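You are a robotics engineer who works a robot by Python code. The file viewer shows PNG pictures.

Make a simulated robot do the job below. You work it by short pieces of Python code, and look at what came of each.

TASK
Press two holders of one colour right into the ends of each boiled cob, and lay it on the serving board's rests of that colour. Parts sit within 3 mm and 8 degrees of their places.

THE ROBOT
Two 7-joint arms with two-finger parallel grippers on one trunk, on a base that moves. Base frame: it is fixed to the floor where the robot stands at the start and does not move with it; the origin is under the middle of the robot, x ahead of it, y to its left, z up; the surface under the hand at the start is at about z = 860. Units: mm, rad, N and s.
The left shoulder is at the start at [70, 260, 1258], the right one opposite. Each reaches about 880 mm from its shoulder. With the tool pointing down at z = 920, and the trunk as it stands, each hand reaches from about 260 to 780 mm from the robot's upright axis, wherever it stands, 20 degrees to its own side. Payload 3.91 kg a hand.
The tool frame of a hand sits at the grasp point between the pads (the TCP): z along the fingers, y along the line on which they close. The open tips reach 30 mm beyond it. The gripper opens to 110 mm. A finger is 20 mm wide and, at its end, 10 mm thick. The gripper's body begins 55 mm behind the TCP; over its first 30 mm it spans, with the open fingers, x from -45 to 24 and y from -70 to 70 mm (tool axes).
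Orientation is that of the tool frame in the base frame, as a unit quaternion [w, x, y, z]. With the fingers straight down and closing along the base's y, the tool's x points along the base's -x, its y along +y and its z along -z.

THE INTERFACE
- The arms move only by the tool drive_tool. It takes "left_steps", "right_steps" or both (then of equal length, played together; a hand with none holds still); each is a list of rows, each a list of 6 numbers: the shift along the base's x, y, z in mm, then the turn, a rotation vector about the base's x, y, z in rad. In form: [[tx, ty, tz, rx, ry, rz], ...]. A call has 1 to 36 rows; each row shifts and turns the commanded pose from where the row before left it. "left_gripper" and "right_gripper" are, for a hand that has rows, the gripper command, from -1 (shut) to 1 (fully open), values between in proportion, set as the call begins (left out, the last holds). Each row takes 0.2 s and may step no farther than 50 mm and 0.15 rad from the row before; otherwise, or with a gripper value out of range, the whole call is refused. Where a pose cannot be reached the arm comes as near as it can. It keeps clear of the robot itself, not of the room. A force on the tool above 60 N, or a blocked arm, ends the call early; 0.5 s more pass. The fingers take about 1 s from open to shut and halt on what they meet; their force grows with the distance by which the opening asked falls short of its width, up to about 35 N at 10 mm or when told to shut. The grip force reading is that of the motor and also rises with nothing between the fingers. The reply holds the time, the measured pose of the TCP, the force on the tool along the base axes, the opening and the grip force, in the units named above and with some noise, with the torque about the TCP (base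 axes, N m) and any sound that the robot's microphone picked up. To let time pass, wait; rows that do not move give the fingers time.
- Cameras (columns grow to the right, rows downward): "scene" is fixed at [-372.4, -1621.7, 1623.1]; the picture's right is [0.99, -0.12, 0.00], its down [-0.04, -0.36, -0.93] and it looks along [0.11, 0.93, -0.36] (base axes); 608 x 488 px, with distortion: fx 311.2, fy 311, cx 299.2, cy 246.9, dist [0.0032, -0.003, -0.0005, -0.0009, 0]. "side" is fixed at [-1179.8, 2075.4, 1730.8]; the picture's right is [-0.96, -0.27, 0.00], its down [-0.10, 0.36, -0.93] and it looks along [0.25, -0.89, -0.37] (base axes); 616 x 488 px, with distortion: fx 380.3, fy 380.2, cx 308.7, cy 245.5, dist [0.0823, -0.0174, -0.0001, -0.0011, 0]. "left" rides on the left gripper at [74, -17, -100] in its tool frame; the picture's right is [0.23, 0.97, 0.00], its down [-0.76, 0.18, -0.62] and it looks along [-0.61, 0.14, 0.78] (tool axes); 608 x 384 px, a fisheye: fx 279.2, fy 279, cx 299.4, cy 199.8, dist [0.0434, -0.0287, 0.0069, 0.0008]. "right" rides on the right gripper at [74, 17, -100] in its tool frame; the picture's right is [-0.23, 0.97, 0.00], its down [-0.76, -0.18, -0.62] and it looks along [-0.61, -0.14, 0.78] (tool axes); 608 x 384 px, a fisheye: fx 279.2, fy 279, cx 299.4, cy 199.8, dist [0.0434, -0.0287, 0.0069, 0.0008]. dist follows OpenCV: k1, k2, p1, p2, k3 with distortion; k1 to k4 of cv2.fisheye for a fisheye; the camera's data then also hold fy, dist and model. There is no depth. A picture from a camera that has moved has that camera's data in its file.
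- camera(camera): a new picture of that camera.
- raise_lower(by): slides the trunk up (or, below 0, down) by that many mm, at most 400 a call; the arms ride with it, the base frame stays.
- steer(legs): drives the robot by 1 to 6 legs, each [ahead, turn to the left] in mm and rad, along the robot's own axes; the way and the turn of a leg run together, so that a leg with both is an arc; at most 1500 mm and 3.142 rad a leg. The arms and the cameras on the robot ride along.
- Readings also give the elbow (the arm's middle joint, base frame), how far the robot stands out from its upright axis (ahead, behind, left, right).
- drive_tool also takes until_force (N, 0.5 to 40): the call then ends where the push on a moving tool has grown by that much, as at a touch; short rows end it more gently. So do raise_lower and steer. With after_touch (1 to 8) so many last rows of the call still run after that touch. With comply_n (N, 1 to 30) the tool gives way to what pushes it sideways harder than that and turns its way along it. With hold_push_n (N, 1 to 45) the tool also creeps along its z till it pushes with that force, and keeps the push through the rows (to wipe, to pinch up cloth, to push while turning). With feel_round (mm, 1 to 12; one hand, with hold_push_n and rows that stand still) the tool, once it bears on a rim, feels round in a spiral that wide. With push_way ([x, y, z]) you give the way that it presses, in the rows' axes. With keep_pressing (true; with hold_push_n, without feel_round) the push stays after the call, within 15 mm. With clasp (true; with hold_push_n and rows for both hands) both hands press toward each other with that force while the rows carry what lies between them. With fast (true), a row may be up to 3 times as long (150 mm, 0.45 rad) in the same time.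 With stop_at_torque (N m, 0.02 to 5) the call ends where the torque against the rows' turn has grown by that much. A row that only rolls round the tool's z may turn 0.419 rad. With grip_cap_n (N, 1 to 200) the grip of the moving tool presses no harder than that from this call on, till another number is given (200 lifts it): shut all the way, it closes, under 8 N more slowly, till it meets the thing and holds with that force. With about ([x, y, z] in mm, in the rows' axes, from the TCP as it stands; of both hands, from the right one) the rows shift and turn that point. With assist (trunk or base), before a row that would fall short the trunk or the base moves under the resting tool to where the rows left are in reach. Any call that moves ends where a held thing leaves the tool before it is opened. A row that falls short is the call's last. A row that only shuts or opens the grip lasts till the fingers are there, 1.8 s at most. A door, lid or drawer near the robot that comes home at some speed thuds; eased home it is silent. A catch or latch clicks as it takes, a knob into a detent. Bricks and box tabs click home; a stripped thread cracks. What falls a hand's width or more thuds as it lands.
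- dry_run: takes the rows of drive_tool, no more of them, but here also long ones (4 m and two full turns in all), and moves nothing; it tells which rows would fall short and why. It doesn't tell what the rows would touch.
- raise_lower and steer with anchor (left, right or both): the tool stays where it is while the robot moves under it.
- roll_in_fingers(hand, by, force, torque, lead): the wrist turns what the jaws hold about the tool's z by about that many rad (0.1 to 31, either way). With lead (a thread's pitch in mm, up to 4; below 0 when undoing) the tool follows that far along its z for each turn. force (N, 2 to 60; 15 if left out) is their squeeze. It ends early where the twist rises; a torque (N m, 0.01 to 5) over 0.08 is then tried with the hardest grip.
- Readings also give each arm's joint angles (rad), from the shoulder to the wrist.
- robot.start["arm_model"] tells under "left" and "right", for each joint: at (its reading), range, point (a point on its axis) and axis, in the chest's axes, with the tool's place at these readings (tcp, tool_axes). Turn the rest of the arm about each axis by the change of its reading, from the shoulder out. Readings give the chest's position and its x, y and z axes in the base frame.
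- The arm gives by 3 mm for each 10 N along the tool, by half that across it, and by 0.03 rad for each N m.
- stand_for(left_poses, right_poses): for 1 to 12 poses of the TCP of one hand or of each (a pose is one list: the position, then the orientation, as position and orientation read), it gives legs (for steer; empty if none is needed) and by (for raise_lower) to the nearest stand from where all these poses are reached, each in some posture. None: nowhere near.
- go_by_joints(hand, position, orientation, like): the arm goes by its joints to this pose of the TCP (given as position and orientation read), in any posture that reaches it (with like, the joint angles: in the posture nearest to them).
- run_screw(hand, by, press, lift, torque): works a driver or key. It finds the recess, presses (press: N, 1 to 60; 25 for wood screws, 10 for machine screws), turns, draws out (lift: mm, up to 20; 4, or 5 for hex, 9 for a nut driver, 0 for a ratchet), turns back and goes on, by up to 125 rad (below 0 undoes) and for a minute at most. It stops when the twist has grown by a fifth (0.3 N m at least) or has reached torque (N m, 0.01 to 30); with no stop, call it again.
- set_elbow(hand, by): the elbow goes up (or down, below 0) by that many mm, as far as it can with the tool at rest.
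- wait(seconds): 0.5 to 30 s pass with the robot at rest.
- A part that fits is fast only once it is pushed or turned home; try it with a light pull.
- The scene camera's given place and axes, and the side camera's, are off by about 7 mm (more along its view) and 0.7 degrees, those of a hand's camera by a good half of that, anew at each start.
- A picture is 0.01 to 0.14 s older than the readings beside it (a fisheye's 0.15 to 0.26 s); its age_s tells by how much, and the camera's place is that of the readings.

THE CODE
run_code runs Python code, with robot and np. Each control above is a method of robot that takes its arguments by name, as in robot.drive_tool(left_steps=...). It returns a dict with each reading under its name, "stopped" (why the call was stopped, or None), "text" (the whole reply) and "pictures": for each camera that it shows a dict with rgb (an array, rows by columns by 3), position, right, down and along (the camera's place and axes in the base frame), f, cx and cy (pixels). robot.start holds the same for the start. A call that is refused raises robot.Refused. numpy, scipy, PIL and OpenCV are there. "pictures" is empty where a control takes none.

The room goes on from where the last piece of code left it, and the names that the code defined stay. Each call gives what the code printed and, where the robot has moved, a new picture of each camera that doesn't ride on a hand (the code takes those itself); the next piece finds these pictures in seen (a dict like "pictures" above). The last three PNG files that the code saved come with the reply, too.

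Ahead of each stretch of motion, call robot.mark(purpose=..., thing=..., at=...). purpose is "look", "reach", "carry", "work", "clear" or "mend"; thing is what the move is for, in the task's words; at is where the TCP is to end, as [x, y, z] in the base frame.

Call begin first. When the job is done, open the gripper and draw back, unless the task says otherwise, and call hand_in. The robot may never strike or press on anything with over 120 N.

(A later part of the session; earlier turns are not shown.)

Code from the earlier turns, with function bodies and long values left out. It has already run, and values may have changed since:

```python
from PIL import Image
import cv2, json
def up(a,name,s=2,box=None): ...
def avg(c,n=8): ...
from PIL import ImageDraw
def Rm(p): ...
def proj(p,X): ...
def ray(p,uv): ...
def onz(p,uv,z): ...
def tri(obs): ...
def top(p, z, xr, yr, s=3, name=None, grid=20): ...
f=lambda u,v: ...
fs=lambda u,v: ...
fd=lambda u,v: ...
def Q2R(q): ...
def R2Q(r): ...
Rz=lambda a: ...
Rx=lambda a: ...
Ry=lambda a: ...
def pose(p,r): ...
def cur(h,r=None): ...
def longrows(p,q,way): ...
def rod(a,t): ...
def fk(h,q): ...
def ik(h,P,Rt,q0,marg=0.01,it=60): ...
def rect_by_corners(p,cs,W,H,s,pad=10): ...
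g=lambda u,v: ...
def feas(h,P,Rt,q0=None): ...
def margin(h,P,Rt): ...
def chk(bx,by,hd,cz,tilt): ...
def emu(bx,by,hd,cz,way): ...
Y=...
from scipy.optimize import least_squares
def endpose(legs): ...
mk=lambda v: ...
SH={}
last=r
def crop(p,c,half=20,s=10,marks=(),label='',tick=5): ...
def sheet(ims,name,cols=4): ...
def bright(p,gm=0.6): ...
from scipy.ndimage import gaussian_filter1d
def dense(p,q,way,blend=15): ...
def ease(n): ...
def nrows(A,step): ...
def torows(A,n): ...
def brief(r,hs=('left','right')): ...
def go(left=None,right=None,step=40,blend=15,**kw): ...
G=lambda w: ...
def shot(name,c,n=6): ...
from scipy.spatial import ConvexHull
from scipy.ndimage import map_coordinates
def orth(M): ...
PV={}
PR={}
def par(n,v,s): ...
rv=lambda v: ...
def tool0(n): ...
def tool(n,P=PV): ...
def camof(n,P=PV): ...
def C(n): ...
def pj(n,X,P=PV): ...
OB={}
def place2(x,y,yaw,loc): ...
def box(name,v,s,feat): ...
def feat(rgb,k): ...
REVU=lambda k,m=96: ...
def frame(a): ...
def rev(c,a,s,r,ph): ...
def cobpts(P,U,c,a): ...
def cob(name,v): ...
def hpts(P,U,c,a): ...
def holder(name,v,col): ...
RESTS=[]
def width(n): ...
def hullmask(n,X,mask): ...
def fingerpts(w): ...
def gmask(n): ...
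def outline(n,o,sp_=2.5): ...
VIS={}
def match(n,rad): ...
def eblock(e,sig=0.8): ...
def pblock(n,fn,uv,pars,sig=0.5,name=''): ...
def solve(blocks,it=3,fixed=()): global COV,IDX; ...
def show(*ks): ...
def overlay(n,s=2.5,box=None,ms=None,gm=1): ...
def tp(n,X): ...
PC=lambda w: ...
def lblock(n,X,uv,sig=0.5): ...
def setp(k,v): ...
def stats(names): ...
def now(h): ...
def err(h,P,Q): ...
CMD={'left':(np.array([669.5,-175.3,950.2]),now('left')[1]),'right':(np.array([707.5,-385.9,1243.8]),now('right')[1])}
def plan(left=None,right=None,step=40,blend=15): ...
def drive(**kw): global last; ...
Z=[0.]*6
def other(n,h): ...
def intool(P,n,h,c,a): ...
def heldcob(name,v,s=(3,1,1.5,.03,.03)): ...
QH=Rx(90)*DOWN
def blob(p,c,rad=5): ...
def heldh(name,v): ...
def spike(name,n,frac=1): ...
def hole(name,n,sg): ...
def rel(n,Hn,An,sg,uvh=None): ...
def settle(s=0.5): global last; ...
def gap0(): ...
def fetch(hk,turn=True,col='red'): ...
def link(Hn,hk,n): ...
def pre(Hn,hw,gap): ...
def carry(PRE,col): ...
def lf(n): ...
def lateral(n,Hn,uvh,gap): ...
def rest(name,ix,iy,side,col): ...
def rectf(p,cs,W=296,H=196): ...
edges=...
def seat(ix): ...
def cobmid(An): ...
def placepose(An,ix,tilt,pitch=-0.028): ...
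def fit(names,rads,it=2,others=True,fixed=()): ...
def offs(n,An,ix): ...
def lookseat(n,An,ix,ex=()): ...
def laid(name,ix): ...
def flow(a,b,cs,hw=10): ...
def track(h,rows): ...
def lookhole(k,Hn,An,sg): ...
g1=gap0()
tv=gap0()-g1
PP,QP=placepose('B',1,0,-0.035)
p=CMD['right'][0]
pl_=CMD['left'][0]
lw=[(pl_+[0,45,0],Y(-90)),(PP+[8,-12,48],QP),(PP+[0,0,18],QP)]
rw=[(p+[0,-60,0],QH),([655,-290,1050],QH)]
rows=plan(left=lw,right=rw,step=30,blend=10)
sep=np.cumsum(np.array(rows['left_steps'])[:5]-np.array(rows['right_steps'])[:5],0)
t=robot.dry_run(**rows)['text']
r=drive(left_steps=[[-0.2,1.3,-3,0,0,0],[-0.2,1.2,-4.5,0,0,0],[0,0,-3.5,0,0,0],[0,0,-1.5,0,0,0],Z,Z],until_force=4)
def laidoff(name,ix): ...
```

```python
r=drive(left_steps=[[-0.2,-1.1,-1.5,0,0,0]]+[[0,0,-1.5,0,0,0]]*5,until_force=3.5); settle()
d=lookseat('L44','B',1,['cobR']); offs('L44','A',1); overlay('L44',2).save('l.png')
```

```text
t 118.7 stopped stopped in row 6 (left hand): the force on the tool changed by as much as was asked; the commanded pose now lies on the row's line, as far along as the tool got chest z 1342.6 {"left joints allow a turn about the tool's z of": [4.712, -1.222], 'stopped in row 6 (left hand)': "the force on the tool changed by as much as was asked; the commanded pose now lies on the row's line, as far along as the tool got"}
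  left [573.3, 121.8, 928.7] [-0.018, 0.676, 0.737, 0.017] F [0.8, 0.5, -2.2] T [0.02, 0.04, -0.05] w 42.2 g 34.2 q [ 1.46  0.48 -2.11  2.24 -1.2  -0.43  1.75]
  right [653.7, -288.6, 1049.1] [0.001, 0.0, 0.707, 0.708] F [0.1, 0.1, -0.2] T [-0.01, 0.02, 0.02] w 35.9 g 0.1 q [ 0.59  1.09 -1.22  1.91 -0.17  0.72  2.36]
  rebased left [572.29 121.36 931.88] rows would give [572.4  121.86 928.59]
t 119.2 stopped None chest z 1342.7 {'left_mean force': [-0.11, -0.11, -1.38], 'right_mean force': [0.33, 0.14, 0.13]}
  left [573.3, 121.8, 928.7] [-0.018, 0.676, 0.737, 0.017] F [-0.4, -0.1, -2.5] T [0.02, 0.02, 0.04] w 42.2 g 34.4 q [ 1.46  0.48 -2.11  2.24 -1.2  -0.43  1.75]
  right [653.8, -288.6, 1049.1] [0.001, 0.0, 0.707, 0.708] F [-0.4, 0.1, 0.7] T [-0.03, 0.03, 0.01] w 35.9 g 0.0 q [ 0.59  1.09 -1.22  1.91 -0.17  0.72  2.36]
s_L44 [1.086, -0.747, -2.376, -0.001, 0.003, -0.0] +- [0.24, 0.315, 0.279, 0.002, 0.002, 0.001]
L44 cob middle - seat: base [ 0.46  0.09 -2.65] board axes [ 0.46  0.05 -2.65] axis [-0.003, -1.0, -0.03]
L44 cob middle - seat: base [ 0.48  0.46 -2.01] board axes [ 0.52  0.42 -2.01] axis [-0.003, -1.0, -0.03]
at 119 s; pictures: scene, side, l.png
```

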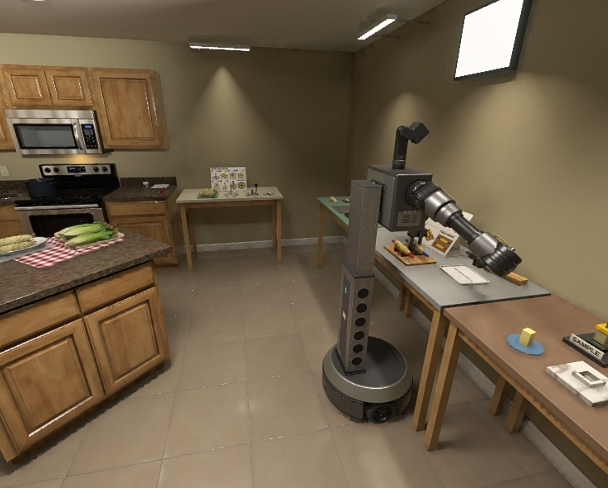

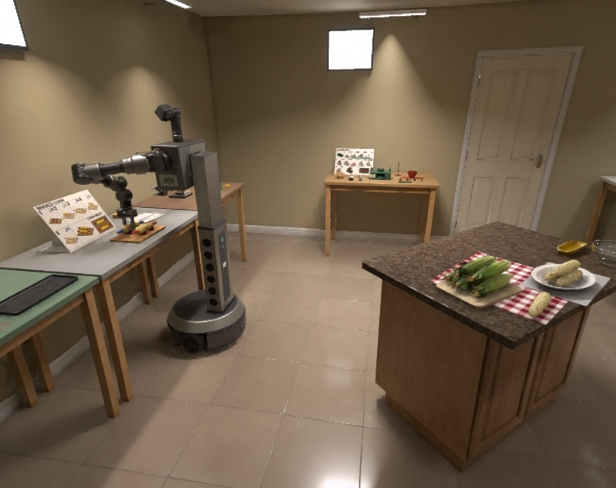

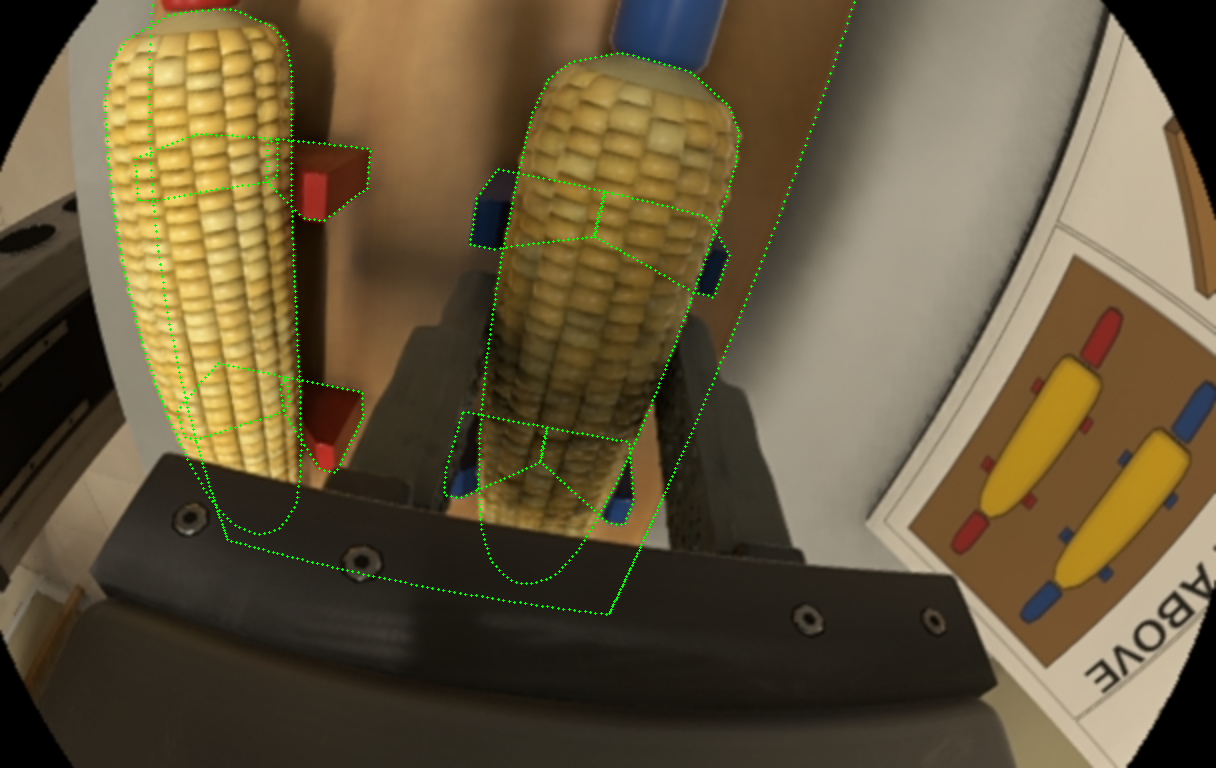

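```python
CMD['left']=(np.array([573.0,121.5,929.5]),CMD['left'][1]); p,q=CMD['left']
for END in ([555,170,1100],[565,170,1100],[575,170,1100],[590,170,1100]):
    lw=[(p+[0,0,60],q),(END,Y(-85))]; t=robot.dry_run(**plan(left=lw,step=32))['text']; print(END,t[:90])
    if 'every row' in t: break
robot.mark(purpose='clear',thing='cob with blue holders',at=[float(x) for x in END])
drive(left_steps=[[0,0,-0.2,0,0,0]],left_gripper=G(62))
if last['left_grip_width']<54: drive(left_steps=[Z]*2)
assert last['left_grip_width']>54
rows=plan(left=lw,step=32)['left_steps']
drive(left_steps=rows,right_steps=[Z]*len(rows),left_gripper=G(100),right_gripper=1); settle(1.0)
shot('L45','left',8); shot('R45','right',8)
up(SH['L45']['rgb'],'l.png',2.5); up(SH['R45']['rgb'],'r.png',2)
```

```text
[555, 170, 1100] left hand would fall short: row 6, 7, 8 (row 6: joint 3, 4 at its end (1 is at the shoulde
[565, 170, 1100] left hand would fall short: row 7 (row 7: joint 3, 4 at its end (1 is at the shoulder); sh
[575, 170, 1100] every row is in reach
t 119.9 stopped None chest z 1342.7 {"left joints allow a turn about the tool's z of": [4.712, -1.222]}
  left [573.5, 122.0, 928.5] [-0.018, 0.676, 0.737, 0.017] F [-0.9, 0.3, -0.1] T [-0.01, 0.02, 0.02] w 62.1 g 0.0 q [ 1.46  0.48 -2.11  2.24 -1.2  -0.43  1.74]
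  right [653.8, -288.7, 1049.1] [0.001, 0.0, 0.707, 0.708] F [0.0, 0.3, -0.6] T [-0.02, 0.03, -0.02] w 35.9 g 0.1 q [ 0.59  1.09 -1.22  1.91 -0.17  0.72  2.36]
t 122.1 stopped None chest z 1342.9 {"left joints allow a turn about the tool's z of": [0.0, 0.0], "right joints allow a turn about the tool's z of": [0.698, -5.411]}
  left [574.2, 169.9, 1100.1] [-0.002, 0.672, 0.74, -0.001] F [0.2, 0.2, -0.5] T [0.02, 0.0, 0.0] w 100.2 g 0.0 q [ 2.26  0.5  -2.56  2.51 -0.75 -0.05  1.72]
  right [654.0, -288.8, 1051.2] [0.0, -0.001, 0.707, 0.708] F [0.1, 0.2, -0.4] T [0.03, 0.02, -0.03] w 109.7 g 0.1 q [ 0.59  1.09 -1.22  1.91 -0.17  0.72  2.36]
t 123.1 stopped None chest z 1342.9 {'left_mean force': [-0.29, -0.17, -0.27], 'right_mean force': [-0.16, -0.11, -0.12]}
  left [574.6, 169.7, 1100.6] [-0.003, 0.672, 0.74, -0.001] F [0.4, 0.1, 0.0] T [0.0, -0.01, -0.05] w 100.2 g 0.0 q [ 2.26  0.5  -2.56  2.51 -0.75 -0.04  1.72]
  right [654.0, -288.9, 1051.3] [0.001, 0.0, 0.707, 0.708] F [0.0, 0.2, 0.1] T [-0.04, 0.01, 0.02] w 109.7 g 0.0 q [ 0.59  1.09 -1.22  1.91 -0.17  0.72  2.36]
at 123 s; pictures: scene, side, l.png, r.png
```

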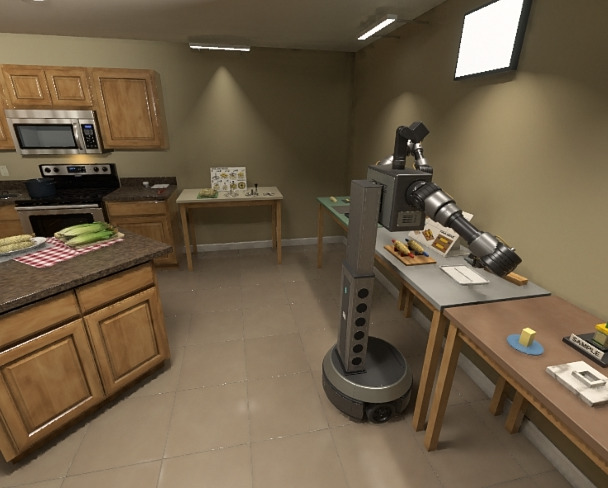

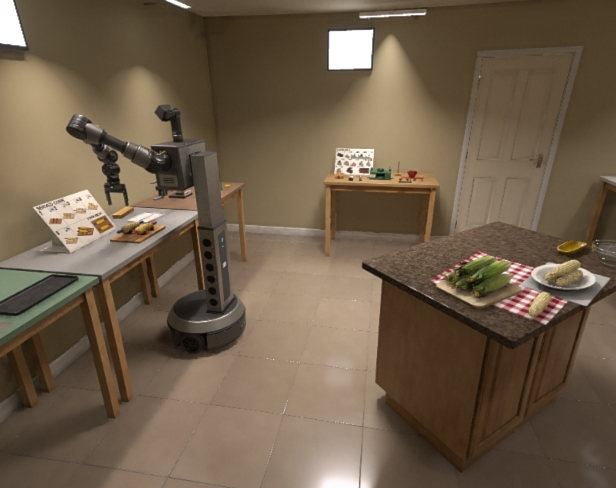

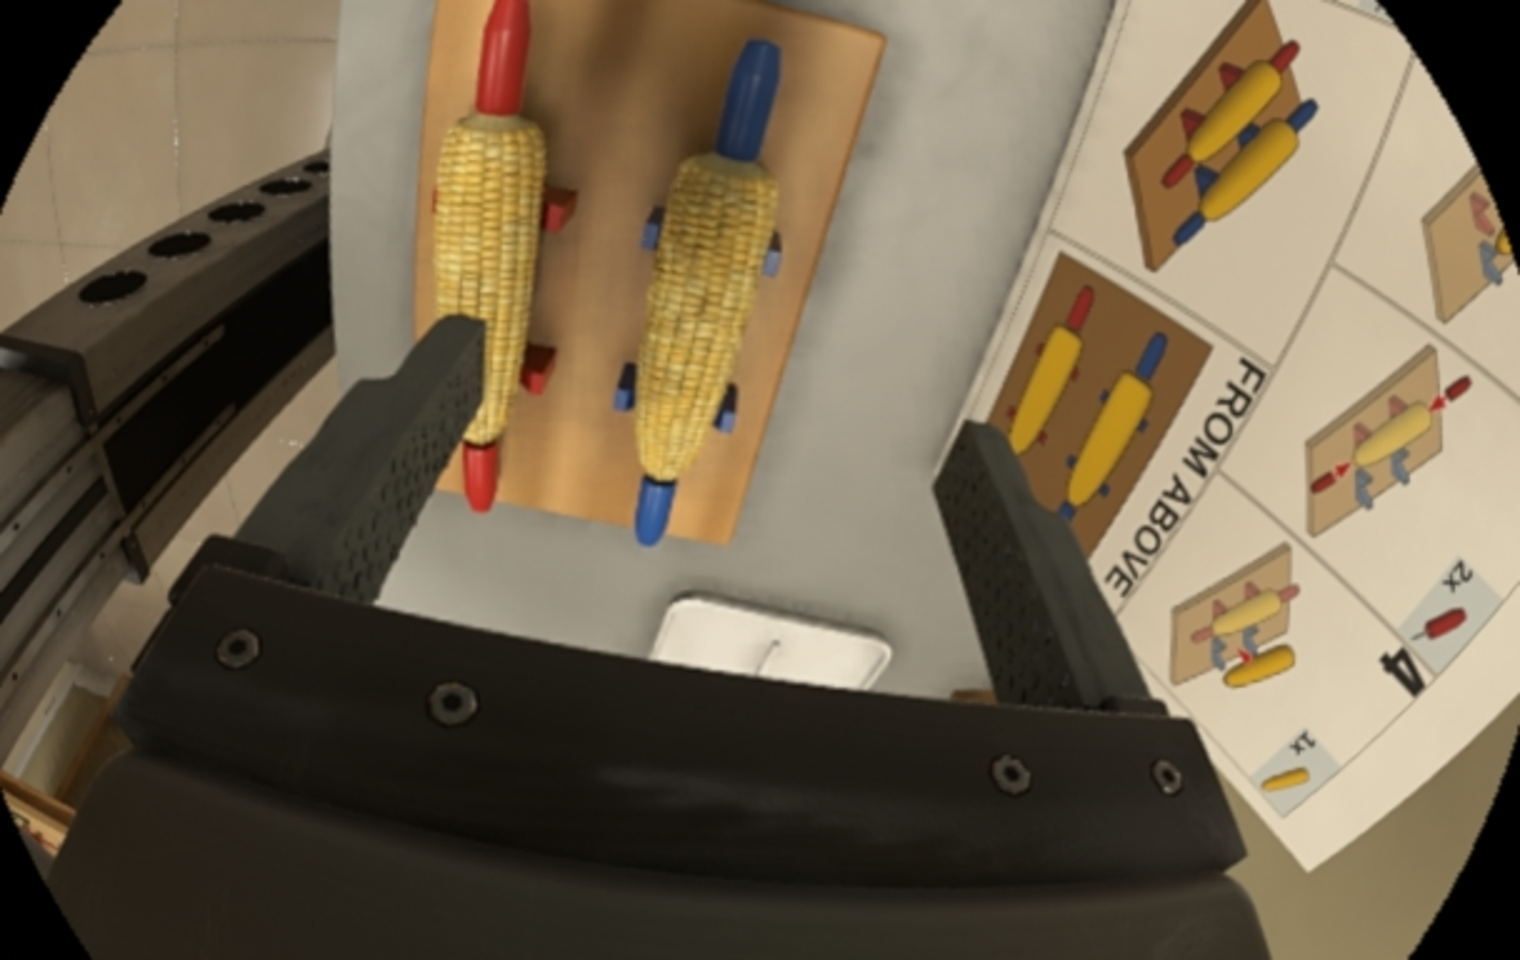

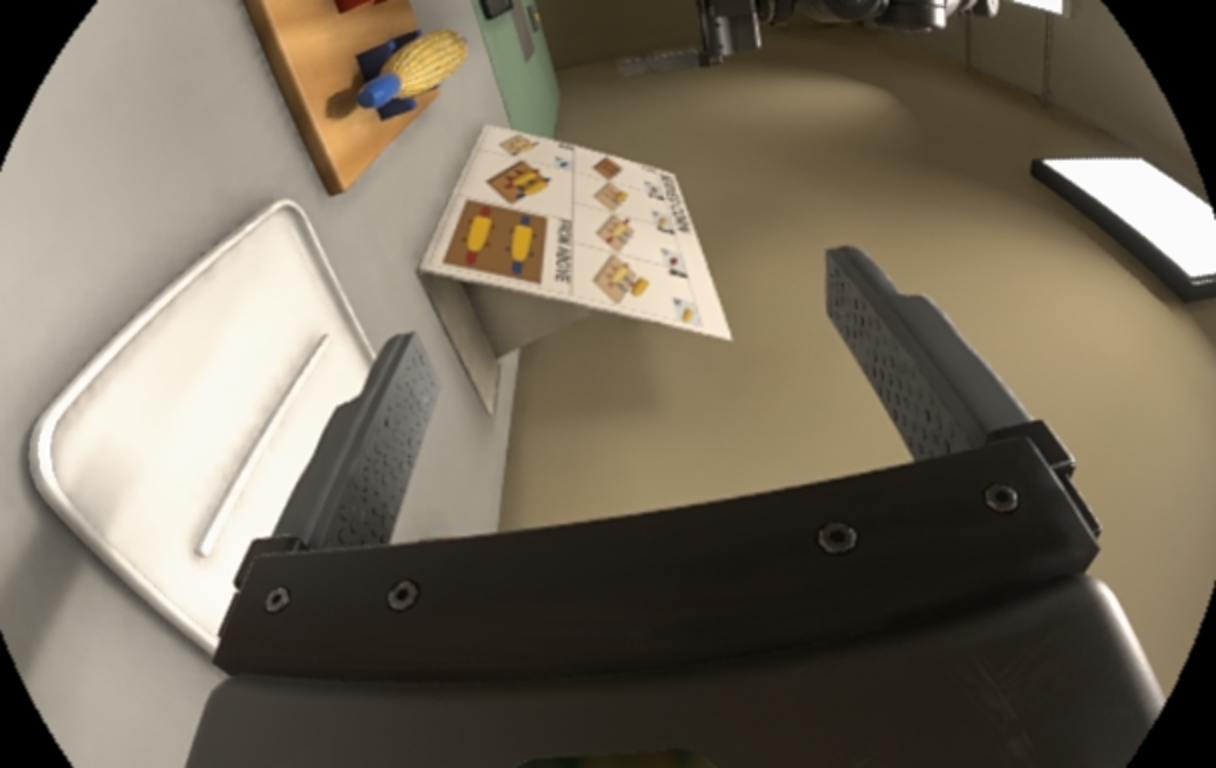

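```python
laid('cobB',1); PV['cobB'][2]+=4; PV['cobB'][4]=-0.06
def fixedh(name,cn,sg,col):
    par(name,[0,0,0],[4,.1,.1])
    def fn(P,U,n):
        q=P[cn]; a=np.array([q[3],-1,q[4]]); a/=np.linalg.norm(a); m=q[:3]+a*(85-P['cobshape'][0]/2); e=P[name]
        return hpts(P,U,m+sg*a*(85+e[0]),sg*a+[e[1],0,e[2]])
    OB[name]=dict(f=fn,U=REVU(8,48),pars=[name,cn,'hshape','cobshape'],feat=col)
FH=[]
for cn,col in [('cobR','red'),('cobB','blue')]:
    for sg,nm in [(-1,'butt'),(1,'tip')]: fixedh('F'+col+nm,cn,sg,col); FH.append('F'+col+nm)
VIS['L45']=['cobR','cobB','board']+RESTS+FH; VIS['R45']=['cobB','board','Fbluetip']+RESTS
for n in ['L45','R45']: tool(n); PR['s_'+n][1][:]=[1.5,1.5,1.5,.002,.002,.002]
fit(['L45','R45'],[4,3,2,2],fixed=('cobshape','hshape')); stats(['L45','R45']); show('s_L45','s_R45','board',*FH)
laidoff('cobR',-1); laidoff('cobB',1)
sheet([overlay('L45',4,(150,0,370,235)),top(C('L45'),913,(420,640),(-55,255),3,grid=0)],'l.png')
```

```text
L45 cobR 55 0.36/0.37 cobB 65 -0.03/0.33 board 170 -0.11/0.13 Fredbutt 32 0.18/0.36 Fredtip 20 0.01/0.12 Fbluebutt 41 -0.03/0.11 Fbluetip 25 0.03/0.12
R45 cobB 17 -0.13/0.16 board 71 0.11/0.12 Fbluetip 6 0.00/0.13
s_L45 [0.594, -1.597, -2.81, -0.002, 0.003, 0.0] +- [0.438, 0.483, 0.368, 0.001, 0.002, 0.001]
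s_R45 [0.062, -0.842, 0.004, 0.001, -0.0, 0.0] +- [0.68, 1.012, 0.841, 0.002, 0.002, 0.002]
board [526.441, 101.806, 0.086, 195.835, 294.836, 15.589] +- [0.217, 0.234, 0.001, 0.198, 0.31, 0.208]
Fredbutt [-0.472, -0.028, -0.021] +- [1.362, 0.031, 0.089]
Fredtip [-2.353, -0.009, -0.049] +- [2.747, 0.024, 0.062]
Fbluebutt [0.129, -0.002, 0.036] +- [0.727, 0.009, 0.088]
Fbluetip [-3.825, -0.004, -0.034] +- [0.968, 0.013, 0.042]
cobR middle - seat (across, along, up) [-0.06  0.31  1.77] axis deg [-0.38 -3.36]
cobB middle - seat (across, along, up) [-0.05  0.43  0.94] axis deg [-0.07 -2.59]
at 123 s; pictures: l.png
```

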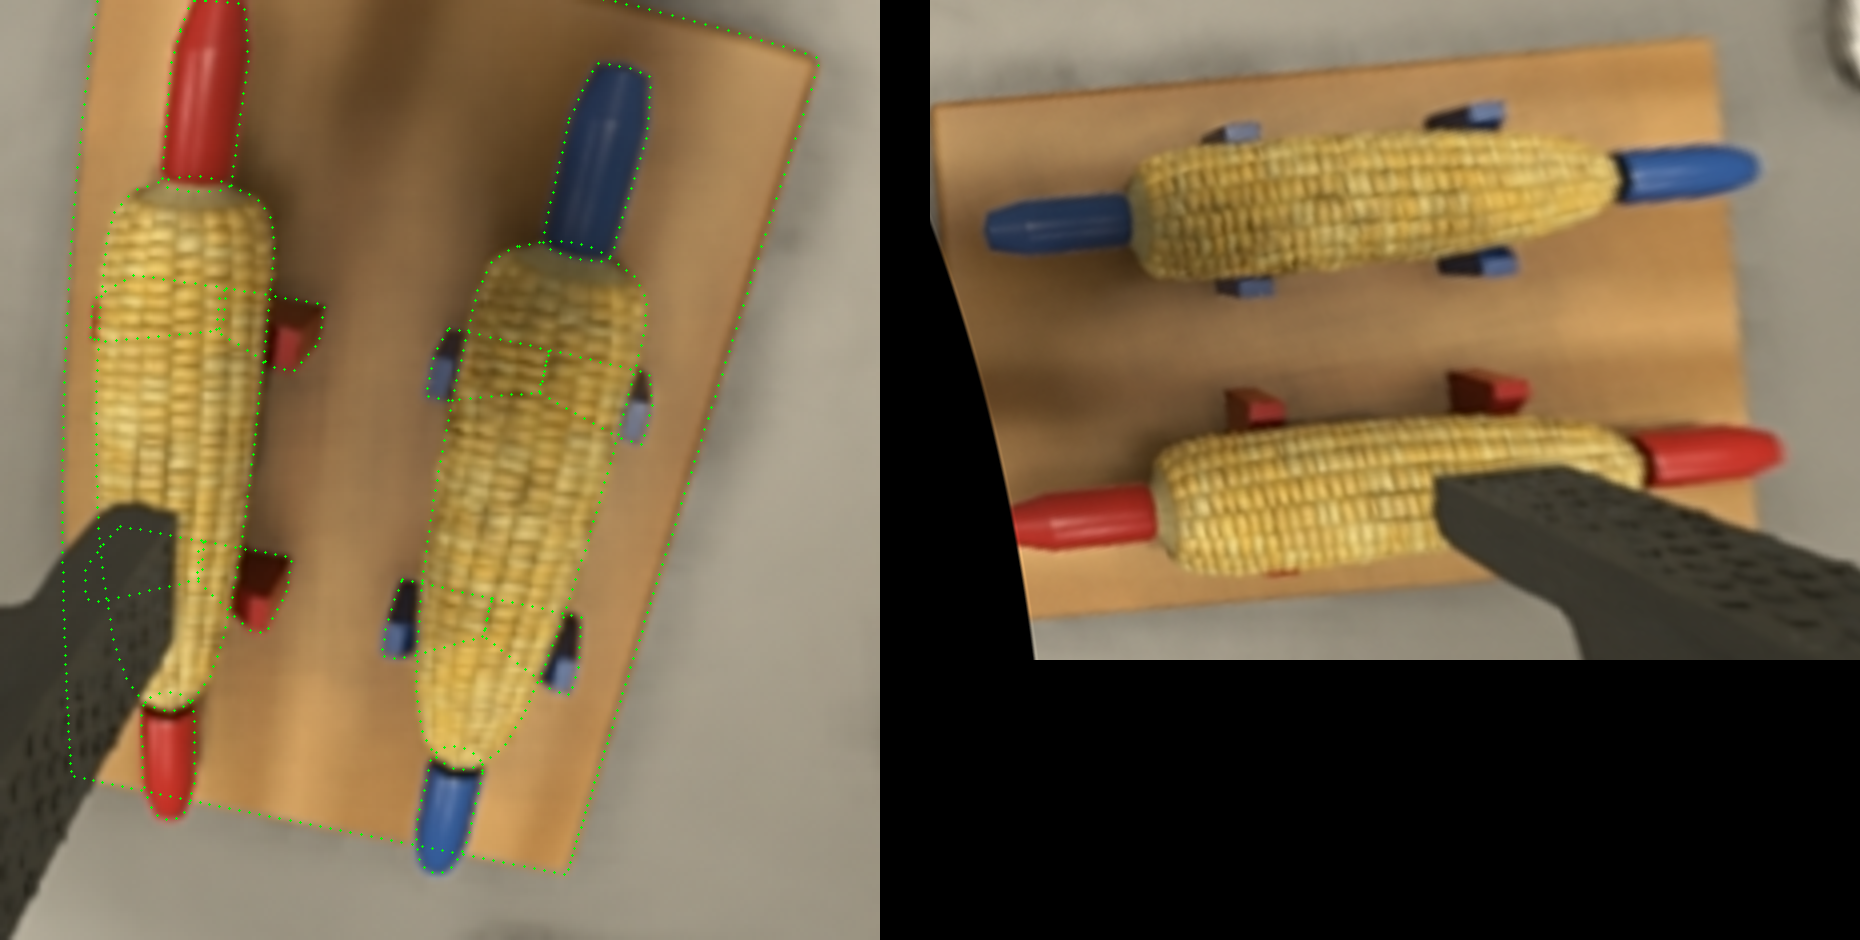

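```python
obs={'a':[('L42',1308,286),('L43',1328,313),('L45',1060,252),('L0',858,460)],'b':[('L42',1120,619),('L43',1127,648),('L24',1322,718),('L0',624,439)],'c':[('L42',1292,785),('L43',1298,819),('L24',1443,877),('L0',604,591)]}
K={k:tri([(C(n),f(u,v)) for n,u,v in o])[0] for k,o in obs.items()}; print(K)
ex=(K['b']-K['a']); ey=(K['c']-K['b']); print(np.linalg.norm(ex),np.linalg.norm(ey),ex@ey/np.linalg.norm(ex)/np.linalg.norm(ey))
ims=[]
for n in ['L42','L43']:
    xs,ys=np.meshgrid(np.arange(-10,306,.25),np.arange(-10,206,.25)); X=K['a']+xs[...,None]/296*ex+ys[...,None]/196*ey
    uv=pj(n,X).astype(np.float32); a=cv2.remap(SH[n]['rgb'],uv[...,0],uv[...,1],cv2.INTER_CUBIC); ims.append(Image.fromarray(a).resize((900,615))); a=a.astype(float); x=xs[0]-148
    bl=a[...,2]-a[...,0]; rd=a[...,0]-1.6*a[...,1]
    for nm,F,y0 in [('red',rd,(98-48+10)*4),('blue',bl,(98+48+10)*4)]:
        s=F[y0-8:y0+8].mean(0); s[:70]=s[70]; s[-70:]=s[-70]; bg=s[-100:-70].mean(); print(n,nm,'holders',edges(s,(np.percentile(s,88)+bg)/2))
        for dy in(-26,26):
            s=F[y0+dy*4-5:y0+dy*4+5].mean(0); s[:300]=s[300]; s[-300:]=s[-300]; print('  rests',edges(s,(s.max()+bg)/2))
sheet(ims,'a.png',2); show('rest','board','cobshape','hshape')
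# length of the blue cob with its holders, with the holders taken as lying on its axis
for k in FH: PR[k][1][1:]=0.003; PV[k][1:]=0
fit(['L45','R45'],[2,2],fixed=('cobshape','hshape')); show(*FH); laidoff('cobR',-1); laidoff('cobB',1)
```

```text
{'a': array([726.51, 199.81, 884.69]), 'b': array([744.82,  64.44, 883.18]), 'c': array([790.19,  69.73, 961.41])}
136.61172918201072 90.587640275513 -0.00028412458355044464
L42 red holders [-129.8  -84.2   83.   128.5]
  rests [-48.2 -36.8  34.5  46.5]
  rests [-48.2 -37.   34.5  46.5]
L42 blue holders [-130.2  -83.    82.   129. ]
  rests [-48.  -37.5  34.8  46.5]
  rests [-48.5 -36.8  34.8  46.5]
L43 red holders [-130.   -84.8   82.5  128. ]
  rests [-48.5 -37.2  34.2  46. ]
  rests [-48.5 -37.2  34.2  46. ]
L43 blue holders [-130.5  -83.5   81.2  128.2]
  rests [-48. -38.  34.  46.]
  rests [-49.  -37.2  34.   45.8]
rest [47.842, 42.022, 11.468, 29.588, 29.523, 5.839, 5.394, 0.052, -0.8] +- [0.054, 0.05, 0.058, 0.041, 0.129, 0.229, 0.195, 0.05, 0.09]
board [526.441, 101.806, 0.086, 195.835, 294.836, 15.589] +- [0.217, 0.234, 0.001, 0.198, 0.31, 0.208]
cobshape [164.637, 7.325, 9.308, 16.192, 19.658, 21.32, 21.786, 22.073, 21.877, 20.838, 19.026, 16.956, 13.925, 9.653, 4.562] +- 
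hshape [45.908, 8.2, 8.606, 8.778, 8.854, 9.147, 7.949, 6.983, 6.127] +- 
Fredbutt [-0.526, -0.002, 0.0] +- [1.393, 0.003, 0.003]
Fredtip [-4.617, -0.0, -0.0] +- [1.037, 0.003, 0.003]
Fbluebutt [0.283, -0.0, 0.0] +- [0.683, 0.003, 0.003]
Fbluetip [-3.926, -0.0, -0.0] +- [0.916, 0.003, 0.003]
cobR middle - seat (across, along, up) [-0.07  0.32  1.76] axis deg [-0.23 -3.22]
cobB middle - seat (across, along, up) [-0.04  0.3   0.56] axis deg [-0.09 -3.  ]
at 123 s; pictures: a.png
```

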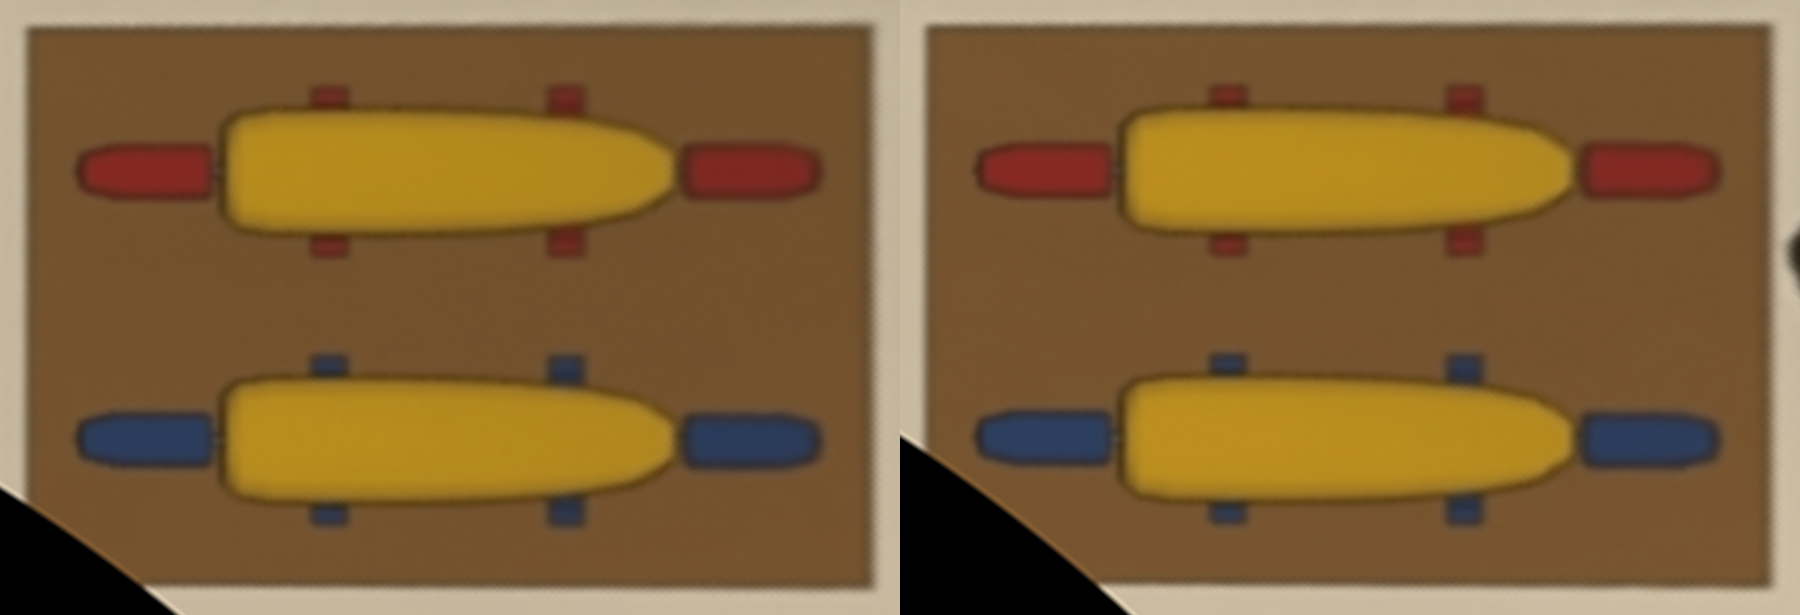

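```python
def sheetview(n,xr,yr,s=4):
    xs,ys=np.meshgrid(np.arange(*xr,1/s),np.arange(yr[1],yr[0],-1/s)); X=K['a']+xs[...,None]/296*ex+ys[...,None]/196*ey
    uv=pj(n,X).astype(np.float32); return cv2.remap(SH[n]['rgb'],uv[...,0],uv[...,1],cv2.INTER_CUBIC)
V=sheetview('L45',(-350,0),(-10,250)); im=Image.fromarray(V); d=ImageDraw.Draw(im,'RGBA')
for k in range(0,1400,100):
    d.line([(k,0),(k,8)],fill=(0,0,255,255)); d.text((k,10),str(k),fill=(0,0,255,255)); d.line([(0,k),(8,k)],fill=(0,0,255,255)); d.text((10,k),str(k),fill=(0,0,255,255))
im.save('a.png')
```

```text
at 123 s; pictures: a.png
```

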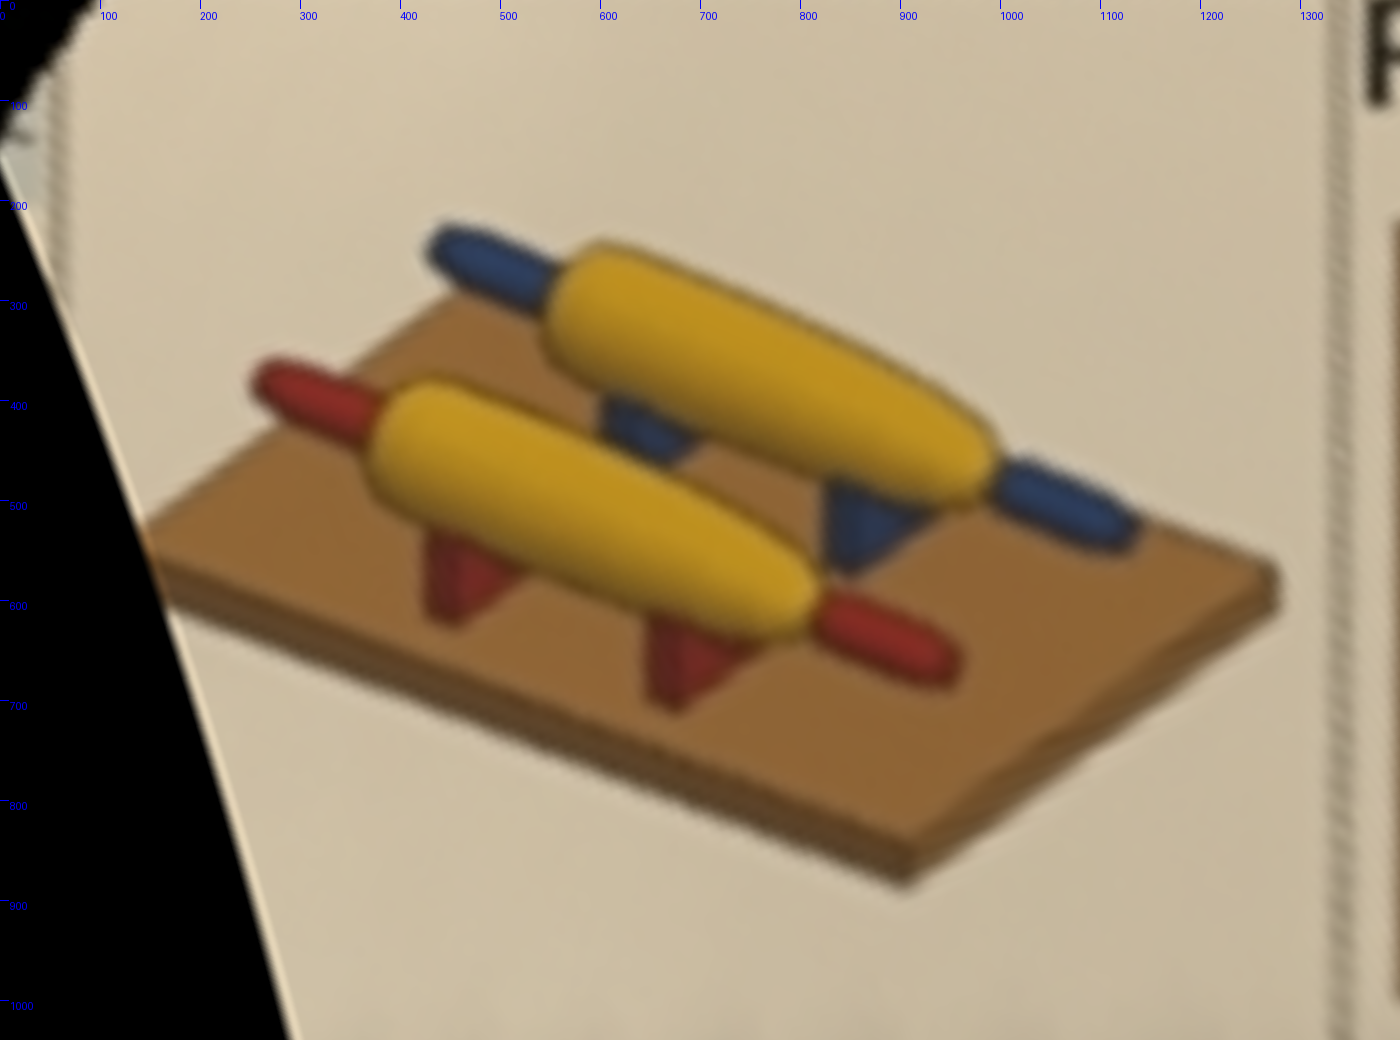

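```python
Vf=V.astype(float); tot=Vf.sum(2)+20
FE={'board':-(Vf.mean(2)),'red':(Vf[...,0]-1.6*Vf[...,1])/tot*300-Vf.mean(2)*0.3,'blue':(Vf[...,2]-Vf[...,0])/tot*300-Vf.mean(2)*0.3}
lumV=-Vf[...,1]
hs=PV['hshape']; U=REVU(8,36)
def parts(t):
    # sheet axes: a along (to the tip), b across (to the far side), z up from the board's top
    out=[('board',np.array([[a*147.7,b*98,z] for a in(-1,1) for b in(-1,1) for z in(0,-t[10])]))]
    ax_=np.array([1,0,t[9]]); ax_/=np.linalg.norm(ax_)
    for b,col in[(-48,'red'),(48,'blue')]:
        for sg in(-1,1):
            out.append((col+'h',hpts(PV,U,np.array([t[7],b,t[8]])+sg*83.1*ax_,sg*ax_)))
            out.append((col+'r',np.array([[sg*41.6+da,b+db,z] for da in(-5.9,5.9) for db in(-29.7,29.7) for z in(0,29.5)])))
    return out
pv=lambda t,X:np.c_[t[0]+t[2]*X[:,0]+t[3]*X[:,1],t[1]+t[4]*X[:,0]+t[5]*X[:,1]-np.sqrt(t[2]**2+t[3]**2-t[4]**2-t[5]**2)*X[:,2]]
t=np.array([693,556,2.675,1.854,1.02,-1.41,0,0,36.5,-0.035,15.]); yel=cv2.dilate(((Vf[...,1]-Vf[...,2])>62).astype(np.uint8),np.ones((45,45),np.uint8))|cv2.dilate((Vf.max(2)<12).astype(np.uint8),np.ones((61,61),np.uint8))
for rad in (12,8,6,6):
    M_=[]
    for k,(nm,X) in enumerate(parts(t)):
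        uv=pv(t,X); H=ConvexHull(uv).vertices
        for i,j in zip(H,np.roll(H,-1)):
            e=uv[j]-uv[i]; ln=np.linalg.norm(e); nr=np.array([e[1],-e[0]])/ln
            for s_ in np.arange(min(4,ln/2),ln,8)/ln:
                c=uv[i]+s_*e
                if not(20<c[0]<1380 and 20<c[1]<1020) or yel[int(c[1]),int(c[0])] or (nm[-1]=='r' and nr[1]<-0.1): continue
                ts=np.arange(-rad,rad+.1,.25); g_=-np.gradient(gaussian_filter1d(map_coordinates(lumV,[c[1]+ts*nr[1],c[0]+ts*nr[0]],order=1),6,mode='nearest')); m=g_.argmax()
                if 2<m<len(ts)-3 and g_[m]>0.4: M_.append((k,i,j,s_,nr,c+ts[m]*nr))
    def res(t):
        UV=[pv(t,X) for _,X in parts(t)]; return np.array([(UV[k][i]*(1-s_)+UV[k][j]*s_-m)@nr+t[6] for k,i,j,s_,nr,m in M_])
    so=least_squares(res,t,loss='cauchy',f_scale=1.5); t=so.x
print(len(M_),np.median(abs(so.fun)),'along',t[7],'height',t[8],'slope deg',np.degrees(t[9]),'thickness',t[10],t[:7])
topz=PV['tz'][0]+PV['board'][5]; print('board top',topz,'real heights',[PV[c][2]-topz for c in('cobR','cobB')])
im=Image.fromarray(V); d=ImageDraw.Draw(im)
for nm,X in parts(t): uv=pv(t,X); H=ConvexHull(uv).vertices; d.line([tuple(uv[i]) for i in list(H)+[H[0]]],fill=(0,255,0))
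im.save('a.png')
```

```text
493 0.5881992537743335 along -0.6153660740195876 height 34.28828582682482 slope deg -2.288723872240429 thickness 17.967376470539993 [697.49 551.43   2.65   1.85   1.    -1.39   2.66]
board top 878.0500324097957 real heights [np.float64(36.24670509407099), np.float64(35.039570644121795)]
at 123 s; pictures: a.png
```

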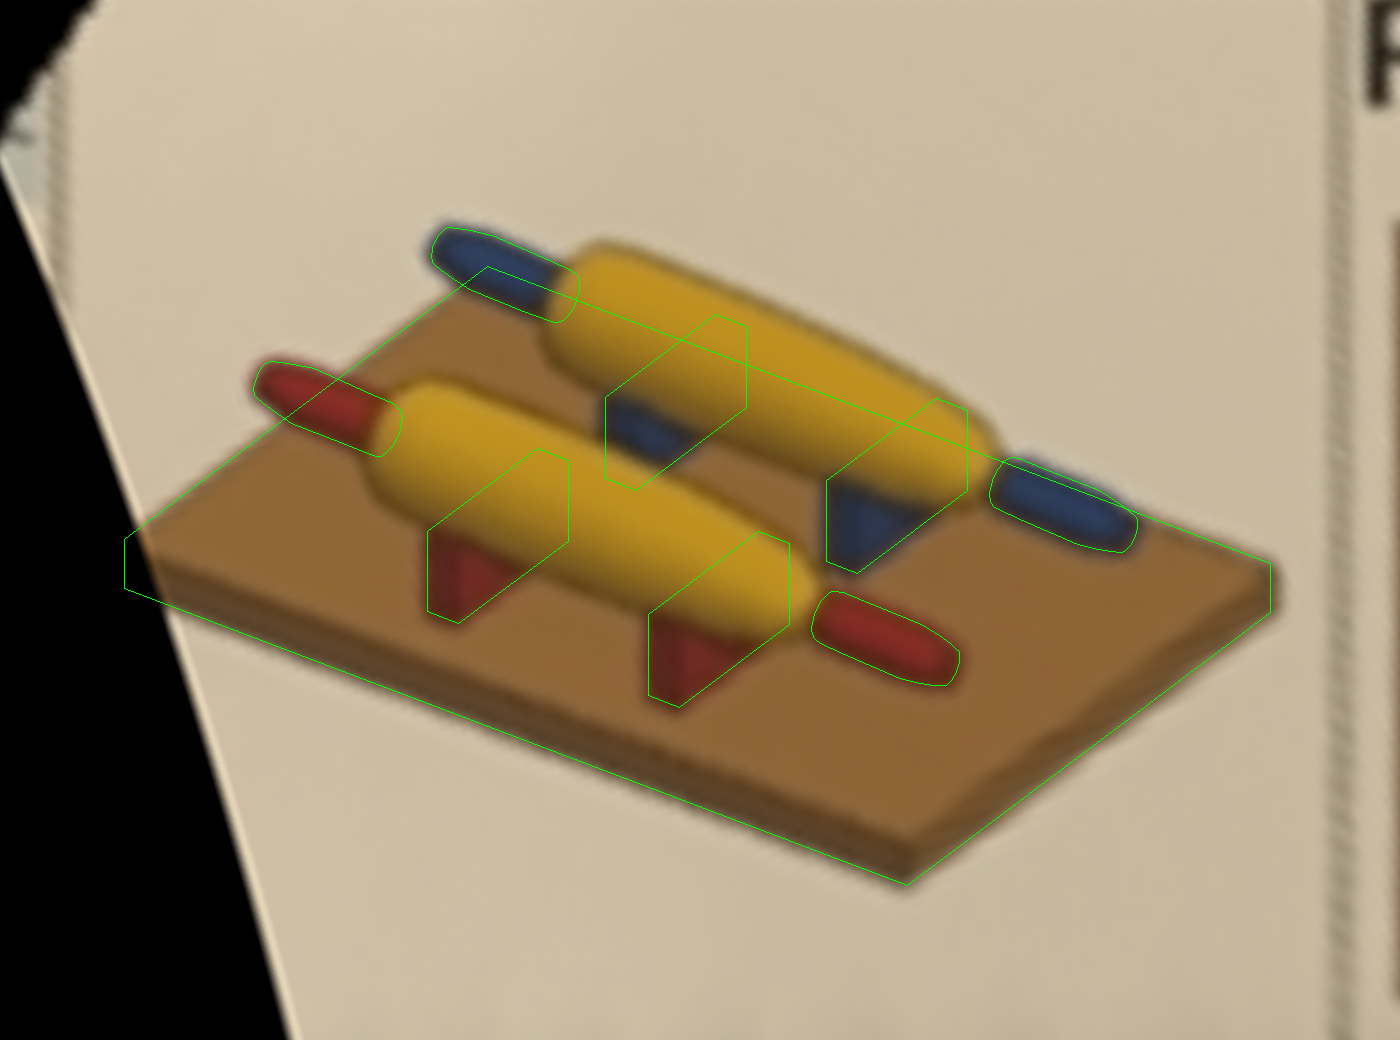

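```python
c0=(seat(-1)[0]+seat(1)[0])/2; yaw=PV['board'][2]; Rb=Rz(np.degrees(yaw))
def strip(n,ix,zf,al=(-140,140),ac=(-36,36),s=6):
    A_,B_=np.meshgrid(np.arange(al[1],al[0],-1/s),np.arange(ac[1],ac[0],-1/s))
    X=Rb.apply(np.stack([B_+ix*47.85,A_,0*A_],-1).reshape(-1,3))+[c0[0],c0[1],0]; X[:,2]=zf(A_.ravel())
    uv=pj(n,X).reshape(*A_.shape,2).astype(np.float32); im=Image.fromarray(cv2.remap(bright(SH[n],.75)['rgb'],uv[...,0],uv[...,1],cv2.INTER_CUBIC)); d=ImageDraw.Draw(im,'RGBA')
    return im,d,lambda a:(al[1]-a)*s
ims=[]
for n,ix in [('L45',1),('L45',-1),('L27',-1)]:
    im,d,px=strip(n,ix,lambda a:907.6+0*a)
    for a in(-47.5,-35.5,35.5,47.5): d.line([(px(a),0),(px(a),im.height)],fill=(0,255,0,160))
    ims.append(im)
    im,d,px=strip(n,ix,lambda a:913.2+0.045*a,ac=(-14,14))
    for a in(-129.1,-83.1,83.1,129.1): d.line([(px(a),0),(px(a),im.height)],fill=(0,255,0,160))
    ims.append(im)
def stack(ims,name):
    o=Image.new('RGB',(ims[0].width,sum(i.height for i in ims))); y=0
    for i in ims: o.paste(i,(0,y)); y+=i.height
    o.save(name)
stack(ims[:4],'a.png'); stack(ims[4:],'l.png')
```

```text
at 123 s; pictures: a.png, l.png
```

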